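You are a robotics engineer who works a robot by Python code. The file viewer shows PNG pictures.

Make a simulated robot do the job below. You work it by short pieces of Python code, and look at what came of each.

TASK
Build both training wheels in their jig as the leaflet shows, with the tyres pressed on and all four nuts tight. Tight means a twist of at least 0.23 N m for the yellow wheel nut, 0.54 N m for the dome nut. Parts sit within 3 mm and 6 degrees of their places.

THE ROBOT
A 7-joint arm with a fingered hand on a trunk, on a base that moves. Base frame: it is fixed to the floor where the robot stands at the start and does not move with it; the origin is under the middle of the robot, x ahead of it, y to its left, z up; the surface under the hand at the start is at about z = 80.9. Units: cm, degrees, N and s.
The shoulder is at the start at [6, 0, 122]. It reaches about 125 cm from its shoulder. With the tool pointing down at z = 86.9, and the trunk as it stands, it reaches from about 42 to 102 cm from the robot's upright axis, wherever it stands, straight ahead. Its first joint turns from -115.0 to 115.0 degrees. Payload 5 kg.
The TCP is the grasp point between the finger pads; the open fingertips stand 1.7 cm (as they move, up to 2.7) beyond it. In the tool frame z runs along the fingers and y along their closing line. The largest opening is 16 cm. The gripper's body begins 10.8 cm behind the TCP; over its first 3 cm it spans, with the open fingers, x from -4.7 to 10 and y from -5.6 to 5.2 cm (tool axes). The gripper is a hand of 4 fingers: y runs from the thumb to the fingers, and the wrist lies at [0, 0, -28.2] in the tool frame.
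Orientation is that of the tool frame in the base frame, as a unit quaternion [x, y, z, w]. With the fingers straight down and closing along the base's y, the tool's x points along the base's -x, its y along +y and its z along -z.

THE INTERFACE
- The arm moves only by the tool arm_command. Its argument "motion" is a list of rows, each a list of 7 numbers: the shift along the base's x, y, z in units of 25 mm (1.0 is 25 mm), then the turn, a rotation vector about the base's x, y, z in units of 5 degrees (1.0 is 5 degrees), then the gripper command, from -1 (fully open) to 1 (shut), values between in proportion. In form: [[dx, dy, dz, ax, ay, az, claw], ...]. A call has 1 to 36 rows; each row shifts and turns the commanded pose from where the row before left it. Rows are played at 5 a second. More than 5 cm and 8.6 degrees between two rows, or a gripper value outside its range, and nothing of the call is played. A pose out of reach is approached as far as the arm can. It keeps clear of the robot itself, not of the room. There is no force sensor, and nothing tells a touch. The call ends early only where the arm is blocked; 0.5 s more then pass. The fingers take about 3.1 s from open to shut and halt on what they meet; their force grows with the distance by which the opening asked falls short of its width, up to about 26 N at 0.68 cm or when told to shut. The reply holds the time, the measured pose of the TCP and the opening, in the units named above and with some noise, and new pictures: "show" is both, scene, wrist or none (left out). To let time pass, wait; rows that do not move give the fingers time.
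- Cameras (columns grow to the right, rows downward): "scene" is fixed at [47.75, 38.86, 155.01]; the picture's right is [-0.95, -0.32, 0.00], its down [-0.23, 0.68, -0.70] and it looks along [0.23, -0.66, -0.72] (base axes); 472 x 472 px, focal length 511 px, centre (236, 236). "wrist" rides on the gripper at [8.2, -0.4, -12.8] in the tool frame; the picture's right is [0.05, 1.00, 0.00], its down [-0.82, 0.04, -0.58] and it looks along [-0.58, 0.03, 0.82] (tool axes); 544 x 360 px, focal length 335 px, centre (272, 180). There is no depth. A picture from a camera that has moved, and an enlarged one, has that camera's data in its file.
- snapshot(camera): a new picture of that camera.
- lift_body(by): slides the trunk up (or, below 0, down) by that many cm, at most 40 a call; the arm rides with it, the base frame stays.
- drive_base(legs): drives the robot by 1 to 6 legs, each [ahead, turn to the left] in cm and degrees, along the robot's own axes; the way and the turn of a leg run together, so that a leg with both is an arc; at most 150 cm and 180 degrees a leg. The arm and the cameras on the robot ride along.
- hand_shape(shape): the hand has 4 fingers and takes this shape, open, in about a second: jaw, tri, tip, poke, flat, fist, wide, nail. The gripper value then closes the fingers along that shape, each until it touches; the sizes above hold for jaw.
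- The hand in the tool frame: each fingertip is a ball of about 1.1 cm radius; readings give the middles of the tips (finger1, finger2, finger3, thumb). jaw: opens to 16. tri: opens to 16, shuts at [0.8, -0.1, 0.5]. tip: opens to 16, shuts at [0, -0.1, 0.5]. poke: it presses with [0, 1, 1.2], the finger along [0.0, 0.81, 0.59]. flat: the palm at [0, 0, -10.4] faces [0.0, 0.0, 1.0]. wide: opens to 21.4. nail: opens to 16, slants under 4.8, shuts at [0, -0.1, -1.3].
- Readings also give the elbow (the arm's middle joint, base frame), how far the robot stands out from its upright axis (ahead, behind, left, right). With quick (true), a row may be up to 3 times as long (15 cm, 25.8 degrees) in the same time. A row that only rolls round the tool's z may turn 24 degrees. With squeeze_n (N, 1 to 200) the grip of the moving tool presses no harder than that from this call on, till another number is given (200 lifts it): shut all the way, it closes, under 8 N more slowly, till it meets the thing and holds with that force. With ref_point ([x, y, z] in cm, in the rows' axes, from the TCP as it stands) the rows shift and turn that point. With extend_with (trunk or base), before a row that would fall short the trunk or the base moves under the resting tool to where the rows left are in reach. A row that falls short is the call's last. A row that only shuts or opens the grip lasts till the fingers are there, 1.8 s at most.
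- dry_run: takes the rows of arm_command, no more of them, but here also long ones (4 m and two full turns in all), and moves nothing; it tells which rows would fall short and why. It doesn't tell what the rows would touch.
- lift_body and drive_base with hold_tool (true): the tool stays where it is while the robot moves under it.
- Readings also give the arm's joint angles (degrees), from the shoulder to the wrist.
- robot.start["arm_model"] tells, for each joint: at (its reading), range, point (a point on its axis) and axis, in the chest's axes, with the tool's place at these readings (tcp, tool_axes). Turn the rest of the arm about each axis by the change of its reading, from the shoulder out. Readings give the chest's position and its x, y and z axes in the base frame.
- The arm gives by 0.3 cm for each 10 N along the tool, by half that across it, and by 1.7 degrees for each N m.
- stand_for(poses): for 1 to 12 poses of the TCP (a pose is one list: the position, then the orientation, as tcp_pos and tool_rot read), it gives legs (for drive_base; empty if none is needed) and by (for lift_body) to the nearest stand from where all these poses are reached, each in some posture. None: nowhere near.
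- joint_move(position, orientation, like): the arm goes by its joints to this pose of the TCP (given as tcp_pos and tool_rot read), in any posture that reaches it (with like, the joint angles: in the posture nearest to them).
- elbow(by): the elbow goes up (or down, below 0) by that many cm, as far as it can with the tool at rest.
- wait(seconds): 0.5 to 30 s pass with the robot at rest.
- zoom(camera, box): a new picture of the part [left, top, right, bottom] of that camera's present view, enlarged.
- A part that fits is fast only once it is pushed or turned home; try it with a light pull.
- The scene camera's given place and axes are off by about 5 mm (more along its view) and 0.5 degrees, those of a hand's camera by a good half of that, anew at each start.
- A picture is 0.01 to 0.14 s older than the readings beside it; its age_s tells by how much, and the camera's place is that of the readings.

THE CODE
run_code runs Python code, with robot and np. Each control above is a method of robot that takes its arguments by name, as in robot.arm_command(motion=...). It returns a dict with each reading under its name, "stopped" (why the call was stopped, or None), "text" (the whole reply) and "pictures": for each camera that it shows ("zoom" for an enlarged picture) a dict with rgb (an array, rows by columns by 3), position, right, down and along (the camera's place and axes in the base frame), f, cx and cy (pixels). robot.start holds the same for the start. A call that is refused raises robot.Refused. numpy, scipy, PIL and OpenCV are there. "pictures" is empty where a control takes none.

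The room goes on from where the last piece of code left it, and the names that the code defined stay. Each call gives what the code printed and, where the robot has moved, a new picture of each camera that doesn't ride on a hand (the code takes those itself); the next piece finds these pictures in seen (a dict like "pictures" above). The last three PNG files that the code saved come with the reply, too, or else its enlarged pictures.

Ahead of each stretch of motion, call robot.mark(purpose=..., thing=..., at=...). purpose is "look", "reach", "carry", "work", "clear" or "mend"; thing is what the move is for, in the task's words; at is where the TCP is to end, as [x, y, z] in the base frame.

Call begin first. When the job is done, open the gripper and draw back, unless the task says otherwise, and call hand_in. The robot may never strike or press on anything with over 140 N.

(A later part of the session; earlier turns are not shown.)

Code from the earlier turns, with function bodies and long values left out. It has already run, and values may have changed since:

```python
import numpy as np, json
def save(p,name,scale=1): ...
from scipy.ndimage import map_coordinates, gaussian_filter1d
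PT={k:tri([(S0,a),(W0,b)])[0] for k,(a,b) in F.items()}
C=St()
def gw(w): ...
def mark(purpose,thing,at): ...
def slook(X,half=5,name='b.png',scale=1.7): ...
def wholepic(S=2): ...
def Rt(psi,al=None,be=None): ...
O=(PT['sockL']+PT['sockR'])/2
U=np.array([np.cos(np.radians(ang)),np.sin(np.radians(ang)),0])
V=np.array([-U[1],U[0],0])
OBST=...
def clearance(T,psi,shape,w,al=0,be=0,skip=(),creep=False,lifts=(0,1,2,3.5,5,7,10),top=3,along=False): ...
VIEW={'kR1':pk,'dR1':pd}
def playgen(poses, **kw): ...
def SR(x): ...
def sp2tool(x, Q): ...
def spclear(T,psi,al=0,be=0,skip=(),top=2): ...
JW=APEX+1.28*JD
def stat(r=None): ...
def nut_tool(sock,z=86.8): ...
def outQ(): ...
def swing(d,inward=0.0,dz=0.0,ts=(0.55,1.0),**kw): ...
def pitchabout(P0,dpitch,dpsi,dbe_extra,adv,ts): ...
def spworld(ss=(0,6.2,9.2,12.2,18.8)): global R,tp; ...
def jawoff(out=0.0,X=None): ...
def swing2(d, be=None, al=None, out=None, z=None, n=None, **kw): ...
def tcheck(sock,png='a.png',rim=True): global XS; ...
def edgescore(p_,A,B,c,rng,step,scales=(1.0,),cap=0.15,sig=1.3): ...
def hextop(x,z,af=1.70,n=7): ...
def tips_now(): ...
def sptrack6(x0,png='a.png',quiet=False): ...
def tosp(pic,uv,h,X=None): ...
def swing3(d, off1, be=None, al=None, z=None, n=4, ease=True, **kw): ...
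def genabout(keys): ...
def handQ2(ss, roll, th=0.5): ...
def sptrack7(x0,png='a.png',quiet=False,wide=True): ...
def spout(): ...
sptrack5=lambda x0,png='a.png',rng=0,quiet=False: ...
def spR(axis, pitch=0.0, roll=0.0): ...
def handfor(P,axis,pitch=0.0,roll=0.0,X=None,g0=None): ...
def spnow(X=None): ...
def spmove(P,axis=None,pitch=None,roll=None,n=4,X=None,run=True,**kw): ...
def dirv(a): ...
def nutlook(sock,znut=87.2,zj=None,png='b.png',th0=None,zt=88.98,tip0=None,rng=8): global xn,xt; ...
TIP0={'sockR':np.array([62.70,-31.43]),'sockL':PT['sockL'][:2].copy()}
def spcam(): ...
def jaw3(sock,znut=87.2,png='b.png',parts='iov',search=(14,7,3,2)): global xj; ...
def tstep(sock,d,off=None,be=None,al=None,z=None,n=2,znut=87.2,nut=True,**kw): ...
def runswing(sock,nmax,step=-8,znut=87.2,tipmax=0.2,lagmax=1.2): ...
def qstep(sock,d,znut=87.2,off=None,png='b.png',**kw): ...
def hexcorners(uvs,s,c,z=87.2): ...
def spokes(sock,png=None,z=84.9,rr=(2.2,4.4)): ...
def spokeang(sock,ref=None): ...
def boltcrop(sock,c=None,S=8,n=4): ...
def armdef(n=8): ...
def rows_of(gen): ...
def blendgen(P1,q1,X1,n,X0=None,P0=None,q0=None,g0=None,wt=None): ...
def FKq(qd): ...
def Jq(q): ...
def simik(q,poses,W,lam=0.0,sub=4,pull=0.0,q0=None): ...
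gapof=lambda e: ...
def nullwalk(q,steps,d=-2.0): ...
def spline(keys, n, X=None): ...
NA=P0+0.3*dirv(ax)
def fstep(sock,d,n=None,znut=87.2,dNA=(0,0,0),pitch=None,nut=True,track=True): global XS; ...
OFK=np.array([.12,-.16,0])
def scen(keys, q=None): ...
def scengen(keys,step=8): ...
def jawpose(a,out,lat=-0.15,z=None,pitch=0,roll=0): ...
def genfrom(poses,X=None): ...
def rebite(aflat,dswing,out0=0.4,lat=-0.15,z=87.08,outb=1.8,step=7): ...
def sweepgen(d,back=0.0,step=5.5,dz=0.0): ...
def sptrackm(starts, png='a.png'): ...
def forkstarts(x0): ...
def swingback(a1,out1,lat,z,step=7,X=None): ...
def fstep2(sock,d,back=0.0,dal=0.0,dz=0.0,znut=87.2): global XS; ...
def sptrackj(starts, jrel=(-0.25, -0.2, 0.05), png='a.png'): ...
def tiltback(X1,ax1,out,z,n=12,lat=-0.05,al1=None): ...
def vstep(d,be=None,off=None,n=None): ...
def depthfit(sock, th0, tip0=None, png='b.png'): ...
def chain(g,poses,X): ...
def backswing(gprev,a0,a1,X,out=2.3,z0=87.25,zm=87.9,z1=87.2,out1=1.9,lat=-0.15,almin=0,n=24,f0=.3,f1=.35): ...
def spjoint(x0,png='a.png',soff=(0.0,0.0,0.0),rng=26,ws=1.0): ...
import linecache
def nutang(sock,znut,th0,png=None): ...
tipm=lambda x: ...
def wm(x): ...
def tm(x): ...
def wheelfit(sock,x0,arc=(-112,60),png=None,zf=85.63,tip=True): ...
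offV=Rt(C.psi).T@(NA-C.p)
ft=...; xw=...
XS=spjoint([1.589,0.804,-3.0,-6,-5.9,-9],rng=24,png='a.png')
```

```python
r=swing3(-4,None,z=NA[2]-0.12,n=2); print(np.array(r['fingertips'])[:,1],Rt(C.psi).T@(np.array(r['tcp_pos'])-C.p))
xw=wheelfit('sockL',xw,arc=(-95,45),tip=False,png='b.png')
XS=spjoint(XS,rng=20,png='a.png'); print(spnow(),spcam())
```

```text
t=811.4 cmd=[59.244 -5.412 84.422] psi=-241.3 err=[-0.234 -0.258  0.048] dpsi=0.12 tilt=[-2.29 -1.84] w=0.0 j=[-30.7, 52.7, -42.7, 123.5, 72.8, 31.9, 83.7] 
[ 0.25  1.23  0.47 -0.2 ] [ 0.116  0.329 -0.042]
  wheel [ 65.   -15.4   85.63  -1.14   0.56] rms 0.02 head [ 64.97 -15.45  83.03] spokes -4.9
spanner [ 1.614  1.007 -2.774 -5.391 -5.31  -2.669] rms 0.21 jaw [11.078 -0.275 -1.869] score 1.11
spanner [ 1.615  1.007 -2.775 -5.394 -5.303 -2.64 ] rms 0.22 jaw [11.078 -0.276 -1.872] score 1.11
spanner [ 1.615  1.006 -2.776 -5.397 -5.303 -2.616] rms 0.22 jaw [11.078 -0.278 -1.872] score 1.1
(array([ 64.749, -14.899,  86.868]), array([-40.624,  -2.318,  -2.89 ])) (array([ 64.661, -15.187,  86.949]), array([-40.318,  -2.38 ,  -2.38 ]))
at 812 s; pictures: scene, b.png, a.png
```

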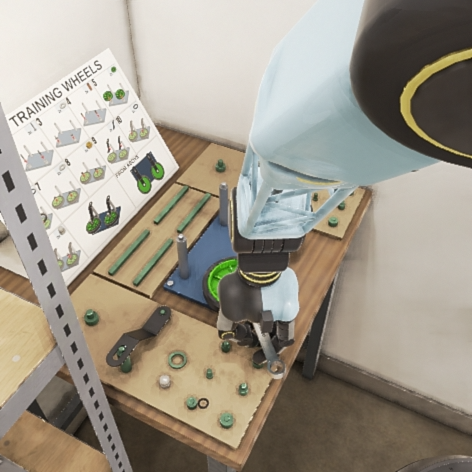

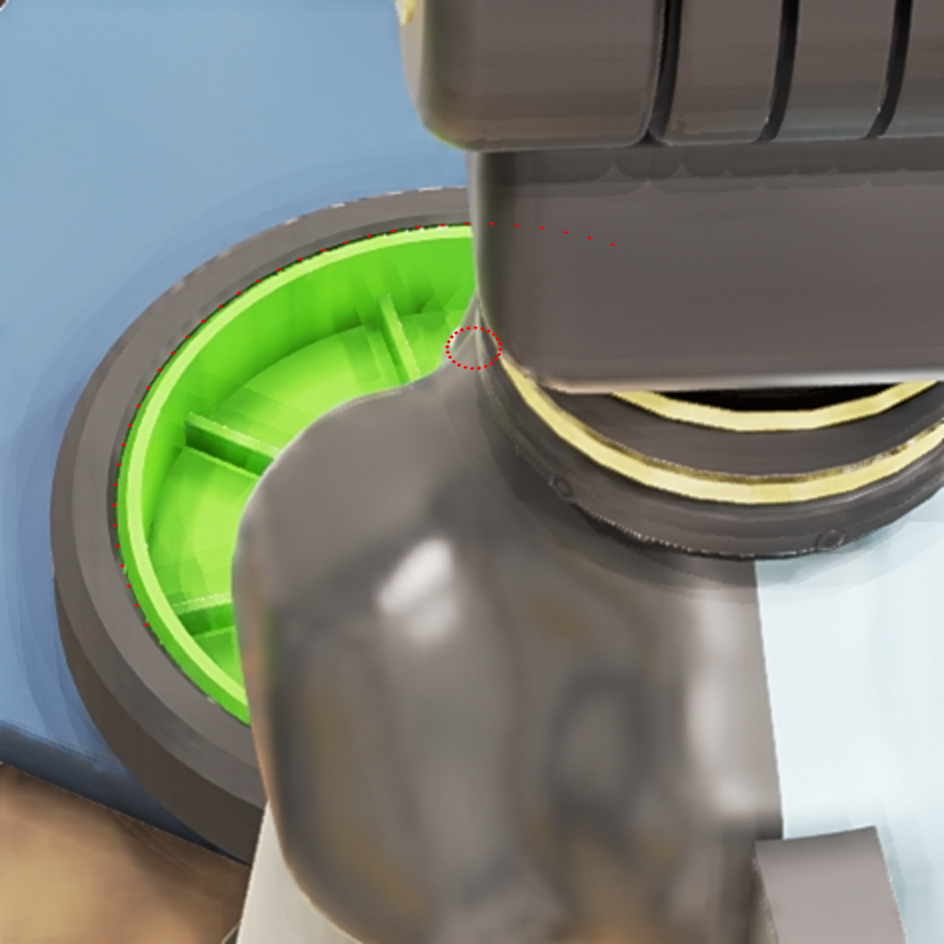

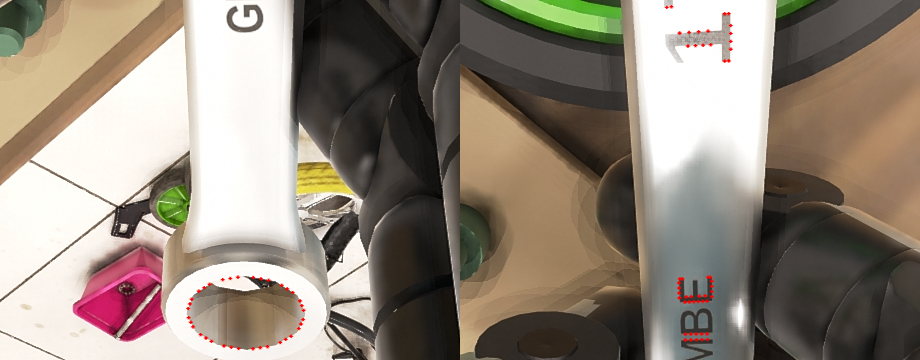

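```python
ks=sorted([k for k in linecache.cache if k.startswith('code')],key=lambda s:int(s[4:]))
for l in C.log:
    if 440<l[0]<548: print(l[0],l[1].round(2),round(l[2],1),'g',round(l[3],3),'w',l[6],np.round(np.array(l[4])-l[1],2))
```

```text
441.3 [ 64.83 -15.58  87.73] 23.4 g 1.0 w 1.22 [-0.27  0.19  0.  ]
443.8 [ 64.87 -15.6   87.61] -65.0 g 1.0 w 1.17 [-0.07  0.18 -0.01]
445.4 [ 64.87 -15.6   87.61] -65.0 g 0.662 w 2.63 [-0.21  0.35 -0.33]
447.9 [ 64.82 -15.6   87.72] 115.0 g 0.662 w 2.65 [-0.28  0.22 -0.33]
448.4 [ 64.82 -15.6   87.72] 115.0 g 0.662 w 2.65 [-0.13  0.28 -0.27]
449.7 [ 64.82 -15.6   87.72] 115.0 g 1.0 w 1.31 [-0.09  0.13 -0.22]
452.1 [ 64.83 -15.56  87.68] 25.0 g 1.0 w 1.16 [-0.28  0.12  0.12]
454.4 [ 64.87 -15.57  87.64] -65.0 g 1.0 w 1.2 [-0.18  0.46  0.3 ]
455.9 [ 64.87 -15.57  87.64] -65.0 g 0.662 w 2.82 [-0.19  0.22 -0.11]
458.5 [ 64.82 -15.58  87.7 ] 120.0 g 0.662 w 2.7 [-0.17  0.26 -0.08]
459.9 [ 64.86 -15.65  87.58] 120.0 g 1.0 w 1.38 [-0.16  0.36  0.16]
461.6 [ 64.86 -15.62  87.56] 70.0 g 1.0 w 1.38 [-0.32  0.2  -0.02]
463.3 [ 64.88 -15.61  87.54] 20.0 g 1.0 w 1.33 [-0.23  0.15  0.22]
467.0 [ 64.9  -15.61  87.54] -25.0 g 1.0 w 1.5 [-0.33  0.31  0.8 ]
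468.0 [ 64.9  -15.61  87.54] -25.0 g 0.637 w 2.88 [-0.32  0.36 -0.12]
471.7 [ 54.05 -21.96  89.5 ] 81.9 g -0.5 w 9.69 [-0.24  0.29 -0.16]
472.6 [ 54.05 -21.96  89.5 ] 81.9 g -1 w 15.96 [-0.24  0.31 -0.17]
475.6 [ 53.82 -22.28  84.3 ] 80.9 g 0.65 w 2.98 [-0.12  0.24 -0.15]
477.1 [ 53.87 -22.11  80.  ] 80.9 g 0.65 w 2.94 [-0.19  0.33 -0.16]
477.8 [ 53.87 -22.11  80.  ] 80.9 g 1.0 w 1.92 [-0.15  0.32 -0.15]
478.8 [ 53.87 -22.11  80.  ] 80.9 g 1.0 w 1.18 [-0.34  0.33 -0.11]
480.1 [ 53.87 -22.11  83.  ] 80.9 g 1.0 w 0.83 [-0.34  0.24 -0.11]
486.1 [ 61.91 -40.83  89.86] -98.4 g 1.0 w 0.6 [-0.23  0.43 -0.19]
487.3 [ 62.06 -41.49  87.61] -98.4 g 1.0 w 0.6 [-0.19  0.26 -0.35]
488.4 [ 61.9  -41.49  86.96] -99.1 g 1.0 w 0.6 [-0.3   0.35 -0.18]
489.2 [ 61.94 -41.53  86.61] -99.1 g 1.0 w 0.6 [-0.31  0.26 -0.14]
490.1 [ 61.95 -41.43  86.11] -99.1 g 1.0 w 0.23 [-0.36  0.41 -0.04]
491.6 [ 61.85 -42.6   92.  ] -99.1 g 0.0 w 3.22 [-0.24  0.38 -0.17]
492.5 [ 61.85 -42.6   92.  ] -99.1 g -1 w 15.95 [-0.24  0.39 -0.2 ]
495.5 [ 61.85 -42.6   92.  ] 85.0 g 0.6 w 3.26 [-0.34  0.36  0.02]
497.6 [ 61.7  -43.92  88.06] 85.0 g 0.6 w 3.25 [-0.02  1.97  2.88]
499.2 [ 61.68 -41.95  90.94] -95.0 g 0.6 w 3.25 [ 0.05 -0.48 -0.13]
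500.6 [ 61.73 -39.43  91.81] 61.8 g 0.6 w 3.25 [-0.1  -0.01 -0.13]
505.2 [ 61.85 -42.6   88.2 ] -95.0 g 0.6 w 3.25 [-0.09  0.08  0.08]
506.4 [ 62.1  -43.17  84.33] -95.0 g 0.637 w 2.94 [-0.01 -0.09  0.06]
508.1 [ 62.03 -43.14  84.23] -95.0 g 1.0 w 0.55 [ 0.1  -0.19  0.46]
513.9 [ 62.03 -43.14  84.23] -95.0 g 0.637 w 2.86 [ 0.03 -0.06  0.09]
514.8 [ 62.01 -42.12  83.97] -95.0 g 0.706 w 2.3 [-0.06 -0.01  0.09]
516.3 [ 62.01 -42.12  83.97] -95.0 g 0.844 w 1.36 [ 0.14 -0.31  0.91]
521.7 [ 62.01 -42.12  83.97] -95.0 g 0.575 w 3.22 [ 0.09 -0.08  0.09]
524.1 [ 62.87 -42.14  83.97] -90.8 g 0.713 w 2.34 [-0.02 -0.17 -0.03]
525.0 [ 62.84 -42.14  83.22] -90.8 g 0.713 w 2.34 [ 0.01 -0.08  0.17]
526.3 [ 62.84 -42.14  83.22] -90.8 g 0.938 w 0.7 [ 0.01 -0.04  0.16]
528.2 [ 62.78 -42.21  85.87] -90.8 g 0.938 w 0.53 [ 0.01 -0.1   0.04]
529.5 [ 62.68 -41.81  86.36] -90.8 g 0.938 w 0.43 [-0.05 -0.07  0.12]
530.3 [ 61.4  -41.62  86.36] -97.8 g 0.938 w 0.34 [0.07 0.03 0.1 ]
531.3 [ 59.96 -41.36  86.36] -105.8 g 0.938 w 0.41 [ 0.08 -0.05  0.19]
532.1 [ 58.57 -40.9   86.36] -113.8 g 0.938 w 0.36 [-0.03  0.05  0.14]
532.9 [ 57.27 -40.25  86.36] -121.8 g 0.938 w 0.43 [-0.01 -0.2   0.02]
533.9 [ 56.06 -39.43  86.36] -129.8 g 0.938 w 0.33 [ 0.05 -0.06  0.06]
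535.2 [ 56.48 -39.47  85.42] -127.8 g 0.938 w 0.31 [-0.06 -0.12  0.21]
536.2 [ 56.48 -39.46  84.41] -127.8 g 0.938 w 0.24 [-0.07 -0.13  0.15]
537.1 [ 56.3  -39.87  84.28] -127.8 g 0.938 w 0.34 [ 0.11 -0.09  0.07]
538.5 [ 55.73 -40.58  84.67] -127.8 g 0.762 w 1.99 [ 0.04 -0.13  0.07]
540.0 [ 55.77 -40.53  84.17] -127.8 g 0.981 w 1.18 [-0.08 -0.17  0.04]
541.3 [ 55.85 -40.2   85.3 ] -127.8 g 0.981 w 0.69 [-0.02 -0.12  0.08]
542.6 [ 56.05 -39.67  85.59] -127.8 g 0.981 w 0.0 [ 0.01 -0.01  0.11]
543.7 [ 54.94 -38.73  84.83] -135.8 g 0.981 w 0.0 [ 0.1  -0.02  0.11]
544.6 [ 54.08 -37.74  84.83] -142.8 g 0.981 w 0.0 [-0.03 -0.02  0.02]
545.4 [ 53.35 -36.66  84.83] -149.8 g 0.981 w 0.0 [-0.14 -0.21  0.14]
546.3 [ 52.67 -35.53  84.4 ] -156.8 g 0.981 w 0.0 [-0.14 -0.04  0.07]
547.2 [ 52.22 -34.29  84.4 ] -163.8 g 0.981 w 0.0 [-0.2  -0.2   0.16]
at 812 s; pictures: none, as the robot has not moved
```

```python
NA[2]=87.011
off=Rt(C.psi).T@(NA-C.p)
mark('clear','spanner',C.p)
r=swing3(8.5,None,z=NA[2]+0.1,n=4); NA[2]=87.011; print(np.array(r['fingertips'])[:,1])
XS=spjoint([1.6,0.55,-2.45,-1.5,-4,-3],rng=24,png='a.png'); print(spnow(),spcam())
xw=wheelfit('sockL',[65.0,-15.46,85.63,0,0],arc=(-100,45),png='b.png')
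```

```text
t=813.6 cmd=[57.825 -6.351 84.522] psi=-232.8 err=[-0.035 -0.139  0.118] dpsi=-0.18 tilt=[-2.05 -1.8 ] w=0.0 j=[-28.9, 51.5, -41.5, 125.1, 73.6, 30.6, 73.1] 
[ 0.05  1.23 -0.11 -0.2 ]
spanner [ 1.55   0.506 -2.406 -1.169 -3.497 -2.01 ] rms 0.17 jaw [11.106 -0.077 -1.807] score 1.12
spanner [ 1.55   0.506 -2.405 -1.167 -3.499 -2.006] rms 0.18 jaw [11.106 -0.077 -1.807] score 1.12
spanner [ 1.55   0.506 -2.406 -1.163 -3.495 -2.012] rms 0.18 jaw [11.106 -0.076 -1.808] score 1.12
(array([ 64.533, -15.065,  86.908]), array([-36.331,  -0.496,  -2.01 ])) (array([ 64.643, -15.158,  86.952]), array([-36.628,  -0.7  ,  -1.808]))
  wheel [ 64.98 -15.47  85.63  -0.07   0.25] rms 0.22 head [ 64.97 -15.48  83.03] spokes -3.0
at 814 s; pictures: scene, a.png, b.png
```

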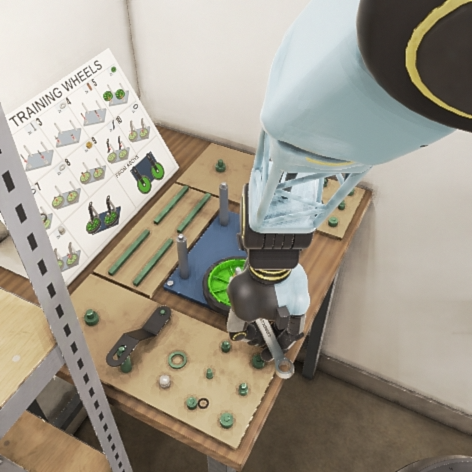

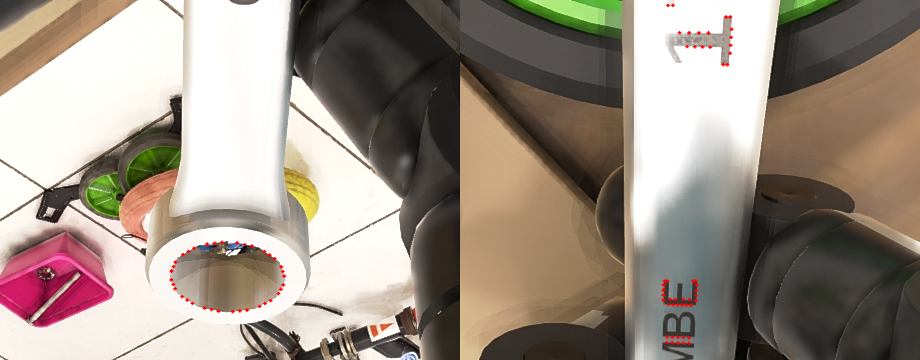

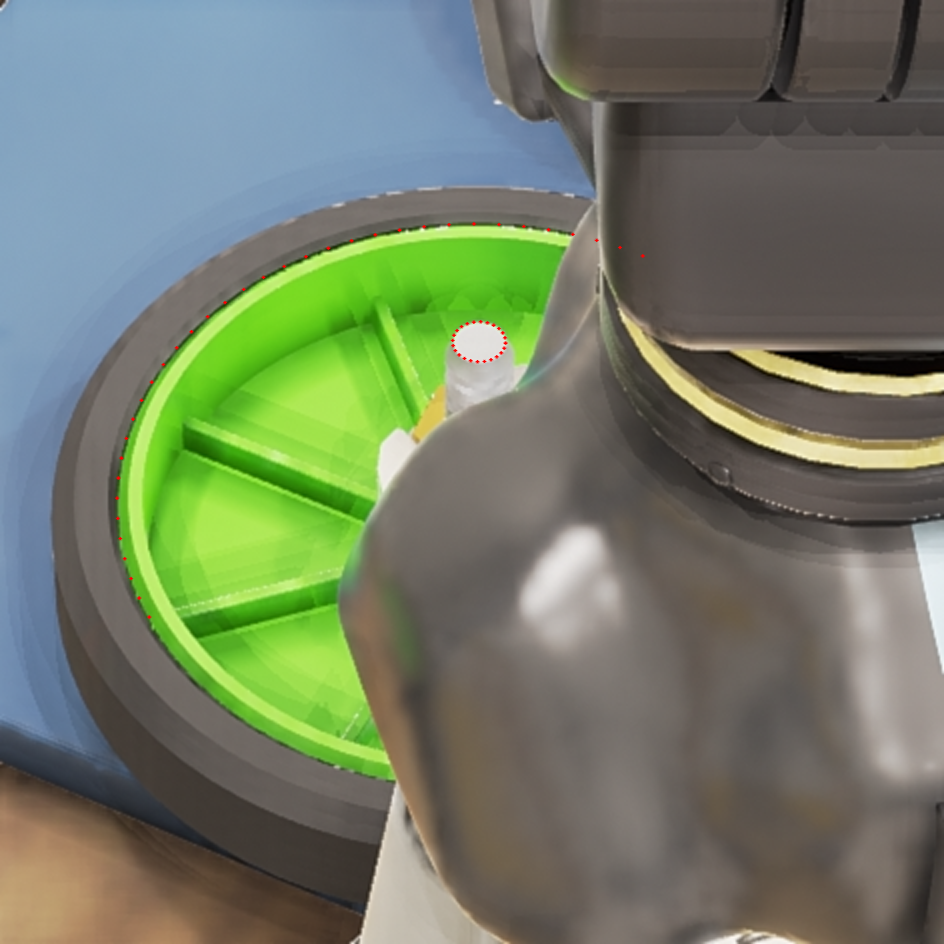

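```python
P0,q0=spnow(); d=-dirv(-36.2); p0=C.p.copy()
gen=[(p0+np.array([0,0,dz])+o*d,C.psi,C.al,C.be,C.g) for o,dz in ((0.05,0.12),(0.2,0.22),(0.5,0.25),(0.8,0.27))]
r=playgen(gen)
XS=spjoint(XS,rng=24,png='a.png'); print(spnow(),spcam())
xw=wheelfit('sockL',[65.0,-15.46,85.63,0,0],arc=(-100,45),png='b.png')
```

```text
t=814.6 cmd=[57.179 -5.878 84.792] psi=-232.8 err=[-0.039 -0.262  0.048] dpsi=0.18 tilt=[-1.89 -1.75] w=0.0 j=[-29.3, 50.8, -41.3, 126.1, 73.8, 30.1, 72.5] 
spanner [ 1.597  0.504 -2.368 -0.833 -4.481 -3.002] rms 0.21 jaw [11.144 -0.022 -1.599] score 1.1
spanner [ 1.597  0.504 -2.37  -0.834 -4.475 -3.002] rms 0.22 jaw [11.144 -0.022 -1.602] score 1.09
spanner [ 1.597  0.505 -2.368 -0.836 -4.482 -3.035] rms 0.22 jaw [11.144 -0.022 -1.599] score 1.09
(array([ 63.873, -14.664,  86.973]), array([-36.666,  -1.48 ,  -2.985])) (array([ 64.075, -14.743,  86.948]), array([-36.466,  -1.828,  -2.798]))
  wheel [ 64.98 -15.47  85.63  -0.26   0.26] rms 0.22 head [ 64.97 -15.48  83.03] spokes -2.9
at 815 s; pictures: scene, a.png, b.png
```

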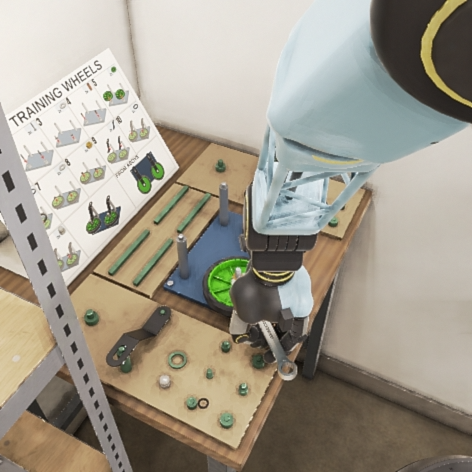

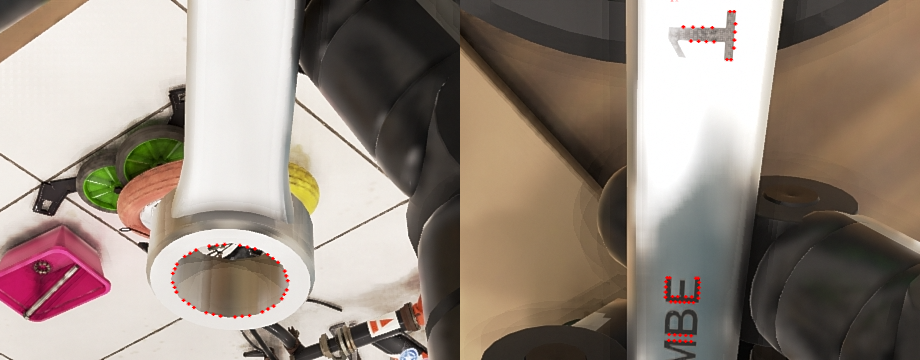

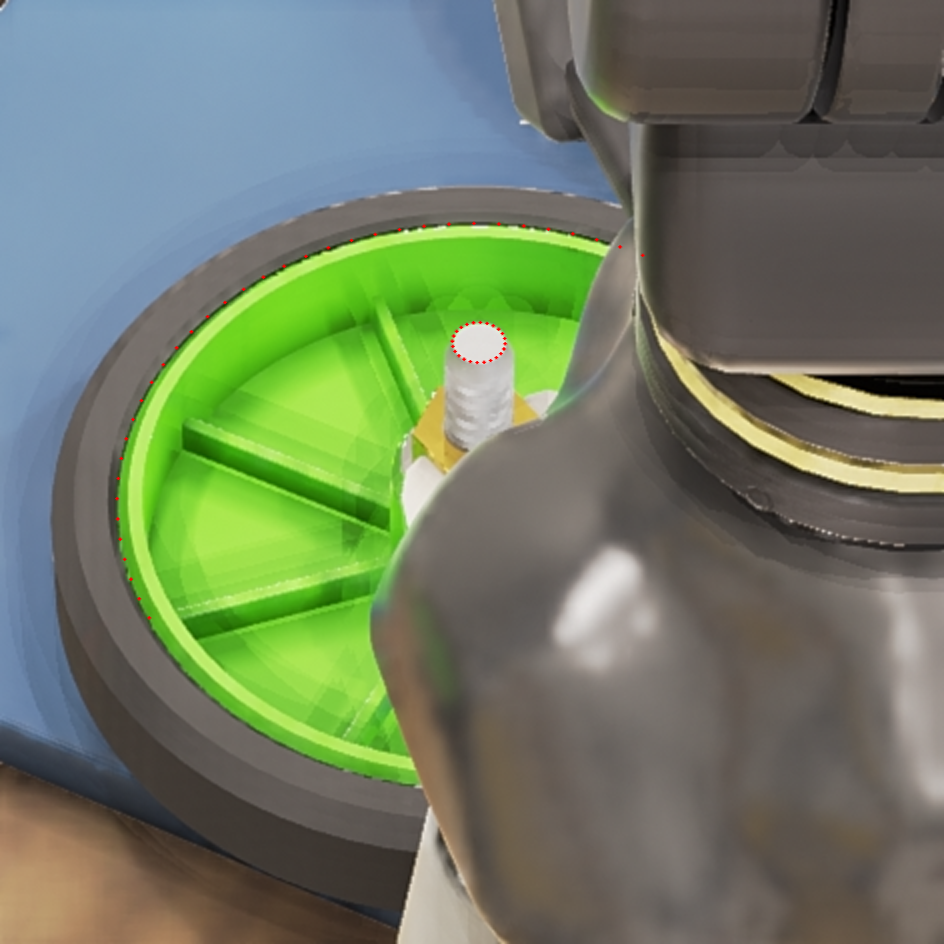

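```python
p0=C.p.copy(); home=np.array([55.33,-12.69]); hd=dirv(-98.9)
print('home hand',home+7.7*hd[:2],(np.r_[home+7.7*hd[:2],0][:2]-O[:2])@np.array([U[:2],V[:2]]).T)
gen=[(p0+np.array([0,0,dz])+o*d+s_*dirv(-36.2-90),C.psi,C.al,C.be+db,C.g) for o,dz,db,s_ in ((0.3,0.1,0.2,0),(0.8,0.3,0.7,0),(1.4,0.7,1.5,0),(2.0,1.2,2.3,0.1),(2.5,1.7,2.8,0.4),(2.8,2.0,3.0,0.7))]
mark('carry','spanner',gen[-1][0]); r=playgen(gen); print(r['fingertips'])
XS=spjoint(XS+[0,0,0.2,-2,-3,-10],rng=30,png='a.png'); print(spnow(),spcam())
xw=wheelfit('sockL',[65.0,-15.46,85.63,0,0],arc=(-120,60),png='b.png')
```

```text
home hand [ 54.139 -20.297] [-10.011   1.668]
t=816.2 cmd=[54.506 -4.789 86.792] psi=-232.8 err=[-0.026 -0.111  0.158] dpsi=0.13 tilt=[-4.54 -3.5 ] w=0.0 j=[-32.9, 46.6, -41.7, 131.6, 76.1, 24.9, 71.1] 
[[3.0, 0.05, 0.47], [-0.01, 1.23, 1.0], [-2.94, -0.11, 0.48], [-0.02, -0.2, 0.25]]
spanner [  1.764   0.483  -2.164  -5.027  -8.272 -21.32 ] rms 0.11 jaw [11.16  -0.706 -0.645] score 0.66
spanner [ 1.74   0.23  -2.075 -1.753 -6.884 -9.553] rms 0.18 jaw [11.232 -0.443 -0.862] score 0.58
spanner [ 1.51   0.132 -2.388 -2.376 -4.116 -4.49 ] rms 0.37 jaw [11.043 -0.651 -1.669] score 0.58
(array([ 61.737, -13.15 ,  88.601]), array([-32.516,  -2.29 , -21.784])) (array([ 61.968, -13.127,  88.751]), array([-32.305,  -2.474, -21.84 ]))
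  wheel [ 64.96 -15.49  85.63   0.46   0.3 ] rms 0.15 head [ 64.94 -15.47  83.03] spokes -4.3
at 816 s; pictures: scene, a.png, b.png
```

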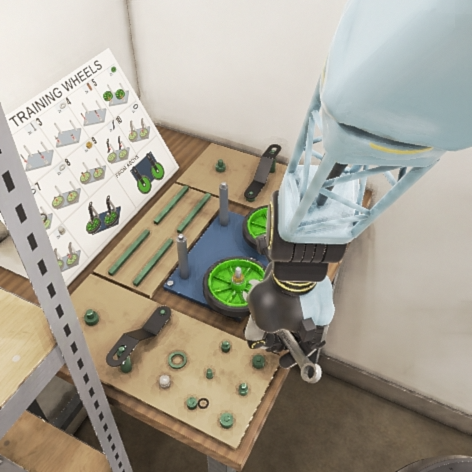

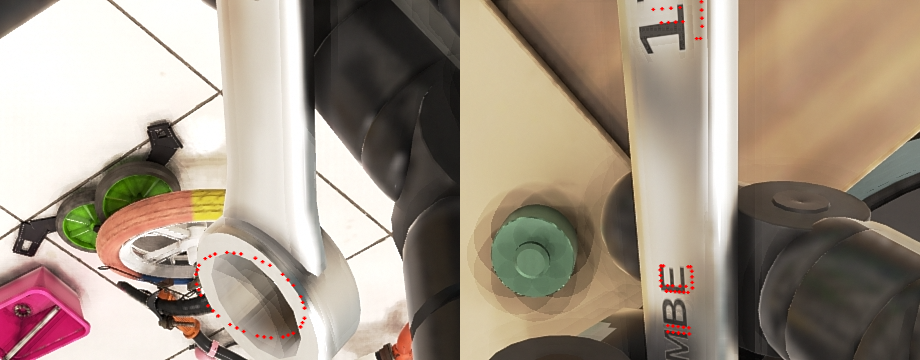

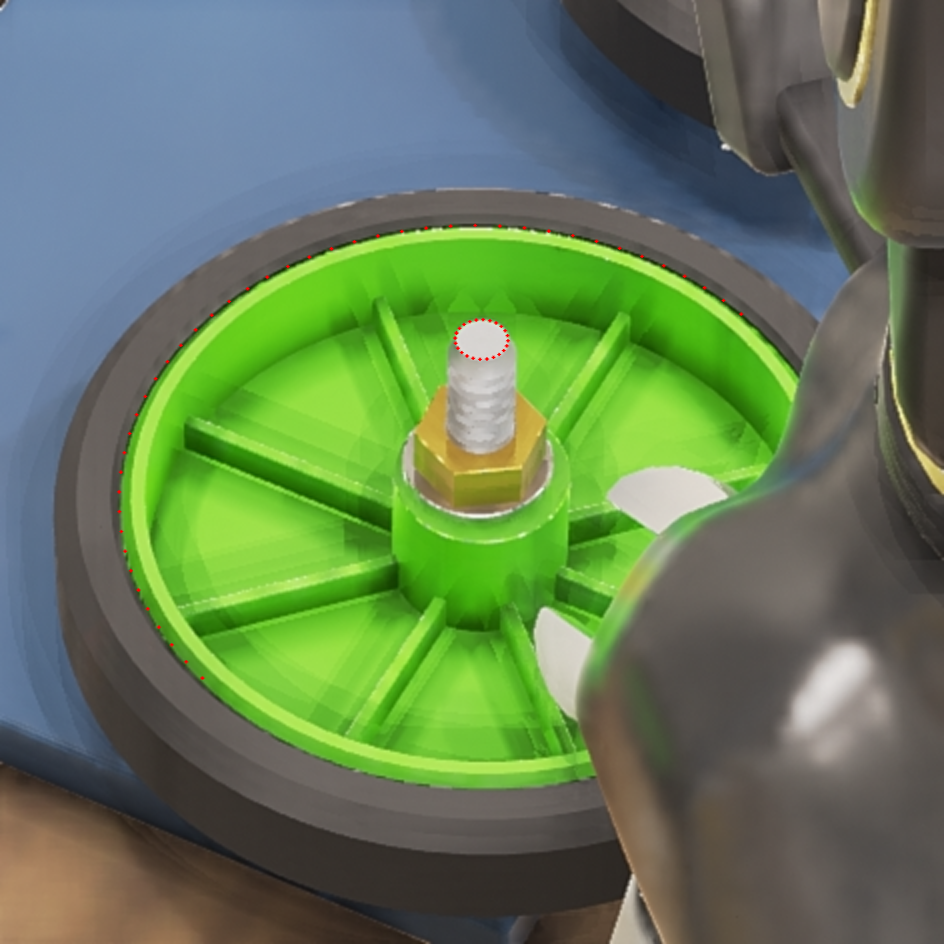

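```python
XS=spjoint([1.8,0.55,-1.9,-5,-8,-46],rng=24,png='a.png'); print(spnow(),spcam())
print('handle dir',np.degrees(np.arctan2(*(Rt(C.psi)@SR(XS))[1::-1,0])))
tf=lambda u,v,z:np.r_[(O+u*U+v*V)[:2],z]
for al_ in (0,8,16):
    for u_ in (-10.0,-10.5,-11):
        T=tf(u_,1.6,82.35+al_*.035); print(al_,u_,clearance(T,-283,'jaw',2.4,al_,3,skip=('yL','yR'),lifts=(0,1,2,3,4,5)),clearance(T,-283,'jaw',-1.5,al_,3,skip=('yL','yR'),lifts=(0,1,2,3,4,5))[:1])
```

```text
spanner [  1.548   0.544  -1.765  -6.123  -9.327 -40.654] rms 0.26 jaw [10.88  -0.753  0.038] score 0.84
spanner [  1.557   0.575  -1.8    -6.002  -9.292 -44.989] rms 0.3 jaw [10.891 -0.682  0.018] score 0.8
spanner [  1.589   0.687  -1.922  -6.505  -9.82  -53.242] rms 0.14 jaw [10.893 -0.607  0.019] score 0.78
(array([ 61.649, -12.956,  87.892]), array([-31.441,  -3.355, -41.233])) (array([ 61.877, -12.932,  88.043]), array([-31.231,  -3.54 , -41.286]))
handle dir -46.740830023503676
0 -10.0 [(0.4, 'wheelL', 'thumb'), (2.67, 'wheelR', 'thumb'), (2.87, 'plate', 'thumb')] [(1.07, 'wheelL', 'thumb')]
0 -10.5 [(0.69, 'wheelL', 'thumb'), (2.88, 'wheelR', 'thumb'), (3.27, 'plate', 'thumb')] [(1.36, 'wheelL', 'thumb')]
0 -11 [(0.99, 'wheelL', 'thumb'), (3.12, 'wheelR', 'thumb'), (3.68, 'plate', 'thumb')] [(1.66, 'wheelL', 'thumb')]
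8 -10.0 [(0.93, 'wheelL', 'thumb'), (3.19, 'wheelR', 'thumb'), (3.6, 'plate', 'thumb')] [(1.76, 'wheelL', 'thumb')]
8 -10.5 [(1.25, 'wheelL', 'thumb'), (3.45, 'wheelR', 'thumb'), (4.0, 'plate', 'thumb')] [(2.1, 'wheelL', 'thumb')]
8 -11 [(1.59, 'wheelL', 'thumb'), (3.72, 'wheelR', 'thumb'), (4.4, 'plate', 'thumb')] [(2.43, 'wheelL', 'thumb')]
16 -10.0 [(1.4, 'wheelL', 'thumb'), (3.62, 'wheelR', 'thumb'), (4.16, 'plate', 'thumb')] [(2.36, 'wheelL', 'thumb')]
16 -10.5 [(1.74, 'wheelL', 'thumb'), (3.9, 'wheelR', 'thumb'), (4.59, 'plate', 'thumb')] [(2.74, 'wheelL', 'thumb')]
16 -11 [(2.09, 'wheelL', 'thumb'), (4.19, 'wheelR', 'thumb'), (5.03, 'plate', 'thumb')] [(3.1, 'wheelL', 'thumb')]
at 816 s; pictures: a.png
```

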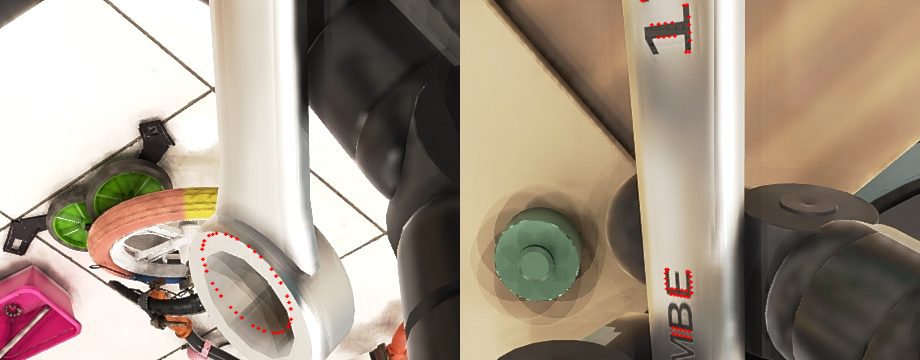

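```python
def hspline(keys,n,sm=0.6,ease=.85):
    # keys: (p,psi,al,be,g) incl. start; rounded corners, eased speed
    K=np.array([np.r_[p,ps,al,be,g] for p,ps,al,be,g in keys]); dK=np.diff(K,axis=0)
    d=np.maximum(np.maximum(np.linalg.norm(dK[:,:3],axis=1),np.linalg.norm(dK[:,3:6],axis=1)/4),1e-3); s=np.r_[0,np.cumsum(d)]
    ss=np.linspace(0,s[-1],600); D=np.stack([np.interp(ss,s,K[:,k]) for k in range(7)],1); sg=min(sm/s[-1]*600,40)
    Dp=np.vstack([2*D[0]-D[180:0:-1],D,2*D[-1]-D[-2:-182:-1]]); D=gaussian_filter1d(Dp,sg,axis=0)[180:-180]
    u=np.linspace(0,1,n+1)[1:]; u=u*u*(3-2*u)*ease+(1-ease)*u; out=[]
    for t in u:
        v=np.array([np.interp(t*599,np.arange(600),D[:,k]) for k in range(7)]); out.append((v[:3],v[3],v[4],v[5],float(np.clip(v[6],-1,1))))
    out[-1]=(np.array(keys[-1][0],float),*keys[-1][1:]); return out
def now(): return (C.p.copy(),C.psi,C.al,C.be,C.g)
def armsim(gen,every=2,show=True):
    res=simik(np.array(C.last['joint angles']),[(T+OFK,Rt(ps,al,be)) for T,ps,al,be,g in gen],[1]*7,sub=3); rows=np.array(rows_of(gen))
    print('  max step',round(np.linalg.norm(rows[:,:3],axis=1).max()*2.5,1),'cm',round(np.linalg.norm(rows[:,3:6],axis=1).max()*5,1),'deg | min gap',min(gapof(e) for q,e in res),'min elbow z',round(min(e[2] for q,e in res)),'end j',res[-1][0].round(0),'min|j6|',round(min(abs(q[5]) for q,e in res)))
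    return res
Th=tf(-10.4,1.5,82.5); g=C.g
keys=[now(),(np.array([53.5,-10.5,87.2]),-257,4,6,g),(Th+[0.1,2.0,4.2],-280,8,6,g),(Th+[0,0,2.6],-284,8,6,g),(Th,-284,8,6,g)]
gen=hspline(keys,20); armsim(gen)
for T,ps,al,be,g in gen[1::2]: print(T.round(1),round(ps),clearance(T-[0,0,.4],ps,'jaw',-1.5,al,be,skip=('yL','yR'),lifts=(0,),top=1),spclear(T-[0,0,.8],ps,al,be,skip=('yL','yR'),top=1),(T+Rt(ps,al,be)@sp2tool(XS,JW)[0]).round(1))
```

```text
max step 1.4 cm 4.8 deg | min gap 65.1 min elbow z 148 end j [-17.  55. -43. 129.  98.  27.  89.] min|j6| 25
[54.4 -5.5 86.8] -236 [(3.02, 'pgL2', 'thumb')] [(0.94, 'wheelL', 'sp12')] [ 61.1 -14.   87.9]
[54.1 -6.9 86.9] -242 [(3.71, 'pgL2', 'thumb')] [(1.05, 'wheelL', 'sp12')] [ 59.9 -16.1  88.1]
[53.8 -8.9 87.1] -250 [(3.66, 'wheelL', 'outer')] [(1.2, 'wheelL', 'sp12')] [ 58.1 -18.8  88.2]
[ 53.5 -11.3  87.1] -259 [(3.56, 'wheelL', 'thumb')] [(2.73, 'wheelL', 'sp12')] [ 56.3 -21.8  88.3]
[ 53.6 -14.   87. ] -267 [(2.61, 'wheelL', 'thumb')] [(2.6, 'wheelR', 'sp12')] [ 54.9 -24.7  88.2]
[ 53.8 -16.7  86.8] -275 [(2.4, 'wheelL', 'thumb')] [(2.29, 'wheelR', 'sp12')] [ 53.5 -27.5  88. ]
[ 53.8 -19.   86.2] -281 [(2.62, 'wheelL', 'thumb')] [(2.34, 'wheelR', 'sp12')] [ 52.4 -29.7  87.4]
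[ 53.7 -20.3  84.7] -284 [(2.62, 'wheelL', 'thumb')] [(2.63, 'wheelR', 'sp12')] [ 51.8 -31.   85.9]
[ 53.7 -20.4  83.2] -284 [(2.05, 'wheelL', 'thumb')] [(2.66, 'wheelR', 'sp12')] [ 51.8 -31.1  84.4]
[ 53.7 -20.4  82.5] -284 [(1.74, 'wheelL', 'thumb')] [(2.75, 'wheelR', 'sp12')] [ 51.8 -31.1  83.7]
at 816 s; pictures: none, as the robot has not moved
```

```python
mark('carry','spanner',Th); r=playgen(gen); stat(); print(r['fingertips'])
save(wholepic(2),'a.png'); slook([54,-21,82],13,'b.png',1.8)
```

```text
t=820.5 cmd=[ 53.73  -20.408  82.5  ] psi=-284.0 err=[ 0.1   -0.202  0.06 ] dpsi=0.06 tilt=[-7.5  -6.16] w=0.0 j=[-16.9, 54.8, -43.0, 129.0, 97.0, 27.7, 89.1] 
  elbow [47.78, 9.62, 148.35] wall gap 65.0 chest [0.11, -0.09, 122.03] out [59.8, 31.0, 35.0, 35.0]
[[3.0, 0.05, 0.47], [-0.01, 1.23, 1.0], [-2.94, -0.11, 0.48], [-0.02, -0.2, 0.25]]
at 821 s; pictures: scene, a.png, b.png
```

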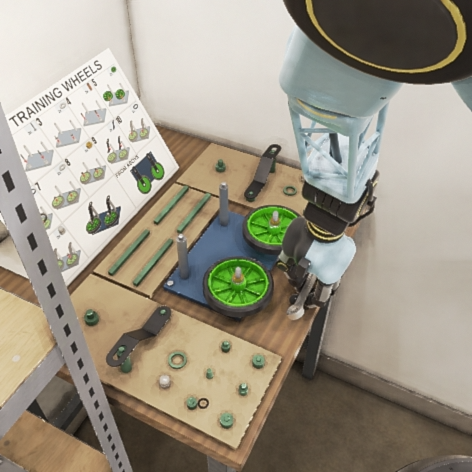

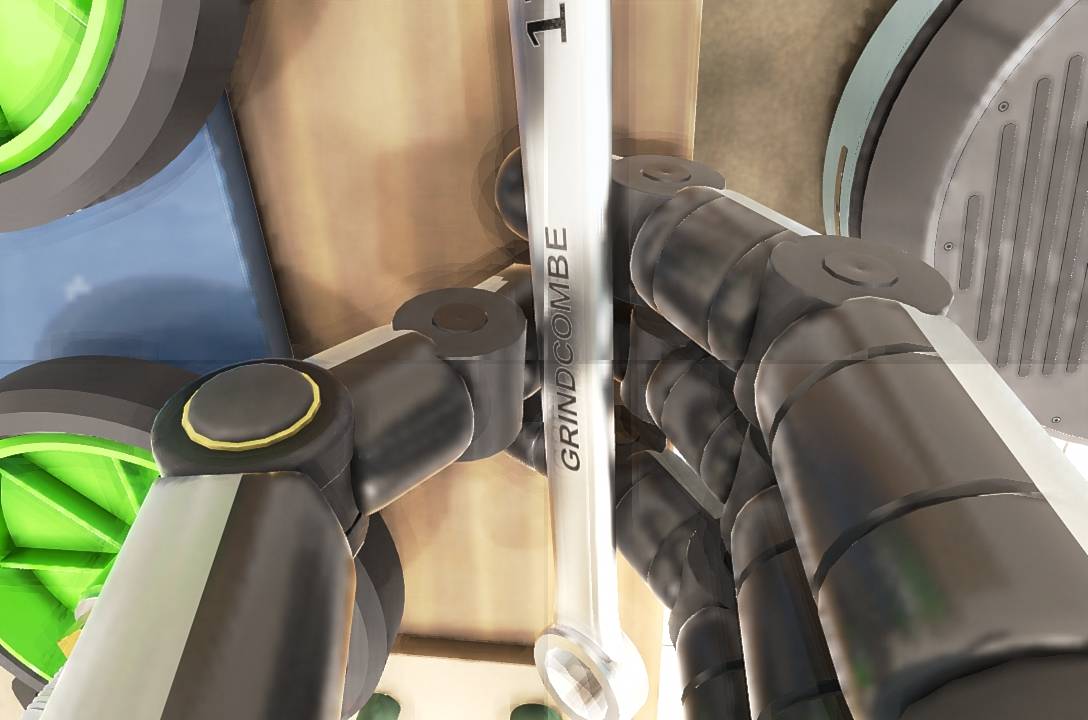

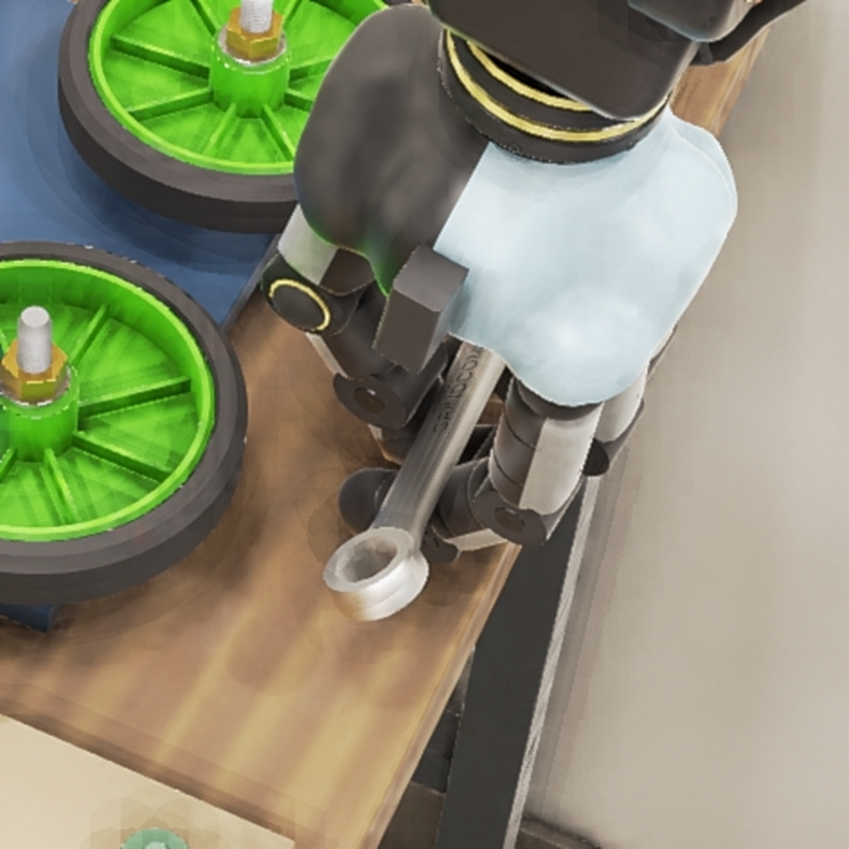

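```python
mark('clear','spanner',C.p)
r=playgen([(C.p.copy(),C.psi,C.al,C.be,gw(w)) for w in (0.5,0.85,1.2,1.55,1.9,2.3)]); print(r['fingertips'])
save(wholepic(2),'a.png'); slook([54,-21,82],13,'b.png',1.8)
```

```text
t=823.3 cmd=[ 53.73  -20.408  82.5  ] psi=-284.0 err=[-0.    -0.082  0.11 ] dpsi=0.06 tilt=[-7.5  -6.16] w=2.23 j=[-16.9, 54.9, -43.0, 129.1, 97.2, 27.6, 88.9] 
[[2.98, 2.18, 0.5], [-0.03, 2.18, 0.64], [-3.0, 2.21, 0.67], [-0.01, -2.4, 0.4]]
at 823 s; pictures: scene, a.png, b.png
```

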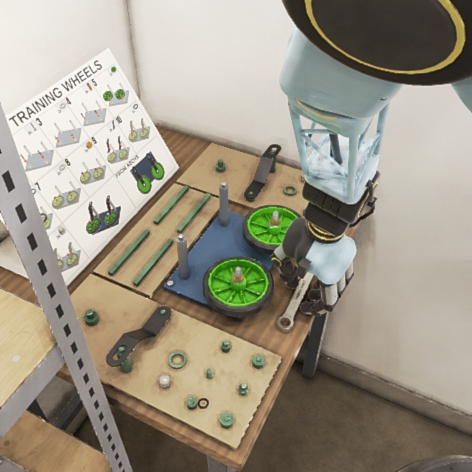

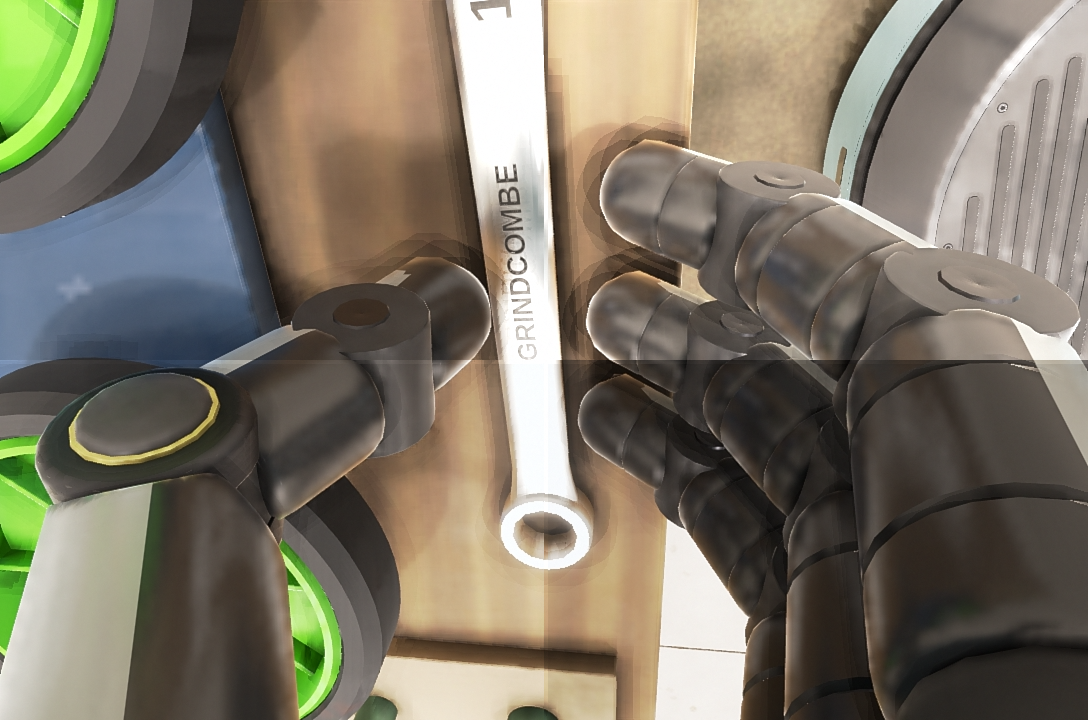

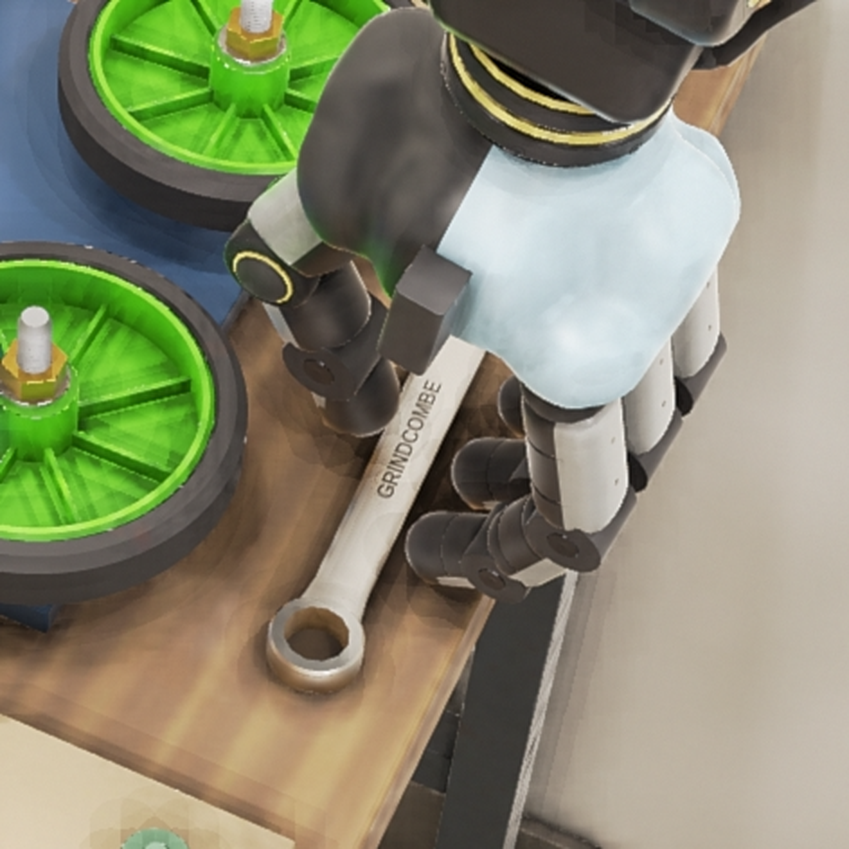

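```python
pR=slook([70.1,-48,84],8.5,'a.png',2.0); pL=slook([76.7,-1.5,84],8.5,'b.png',2.0)
print(list(VIEW)); save(VIEW['brL1'],'c.png',1 if VIEW['brL1']['rgb'].shape[1]>900 else 2); print(VIEW['brL1']['rgb'].shape,VIEW['brL1']['position'])
print({k:np.round(v,2) for k,v in PT.items()})
```

```text
['kR1', 'dR1', 'dL1', 'brL1', 'sp1', 'rails', 'jawR']
(360, 544, 3) [61.449  2.19  93.322]
{'sockR': array([ 62.68, -31.29,  83.04]), 'sockL': array([ 64.95, -15.43,  83.04]), 'scrR': array([ 60.77, -34.05,  81.62]), 'scrL': array([ 63.88, -12.24,  81.62]), 'scrL2': array([ 77.76, -14.22,  81.62]), 'postR': array([ 73.76, -32.87,  91.98]), 'postL': array([ 76.04, -17.02,  91.98]), 'wR1': array([ 65.89, -43.35,  81.11]), 'wR2': array([ 65.09, -51.52,  81.12]), 'wL1': array([71.07, -4.83, 81.12]), 'wL2': array([59.08,  7.36, 82.33]), 'kL': array([63.51,  5.68, 81.06]), 'boltR': array([ 63.37, -47.67,  87.6 ]), 'boltL': array([70.19,  0.11, 87.6 ]), 'slR': array([ 57.33, -46.78,  84.36]), 'slL': array([64.25,  0.94, 84.36]), 'brRlo': array([ 70.91, -42.38,  82.64]), 'brRhi': array([ 69.32, -53.47,  86.66]), 'brLlo': array([75.95, -7.09, 82.64]), 'whR': array([ 80.73, -50.04,  85.04]), 'whL': array([87.53, -2.47, 85.04]), 'pgR1': array([ 58.22, -41.27,  82.86]), 'pgL1': array([63.46, -4.62, 82.87]), 'pgL2': array([57.51, -3.76, 82.3 ]), 'pgL3': array([58.3 ,  1.8 , 82.94]), 'kR': array([ 56.69, -52.25,  82.35]), 'yR': array([ 51.48, -45.99,  82.9 ]), 'dR': array([ 61.17, -52.2 ,  81.7 ]), 'dL': array([70.3 ,  4.55, 81.7 ]), 'yL': array([73.62,  3.7 , 81.7 ])}
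at 823 s; pictures: a.png, b.png, c.png
```

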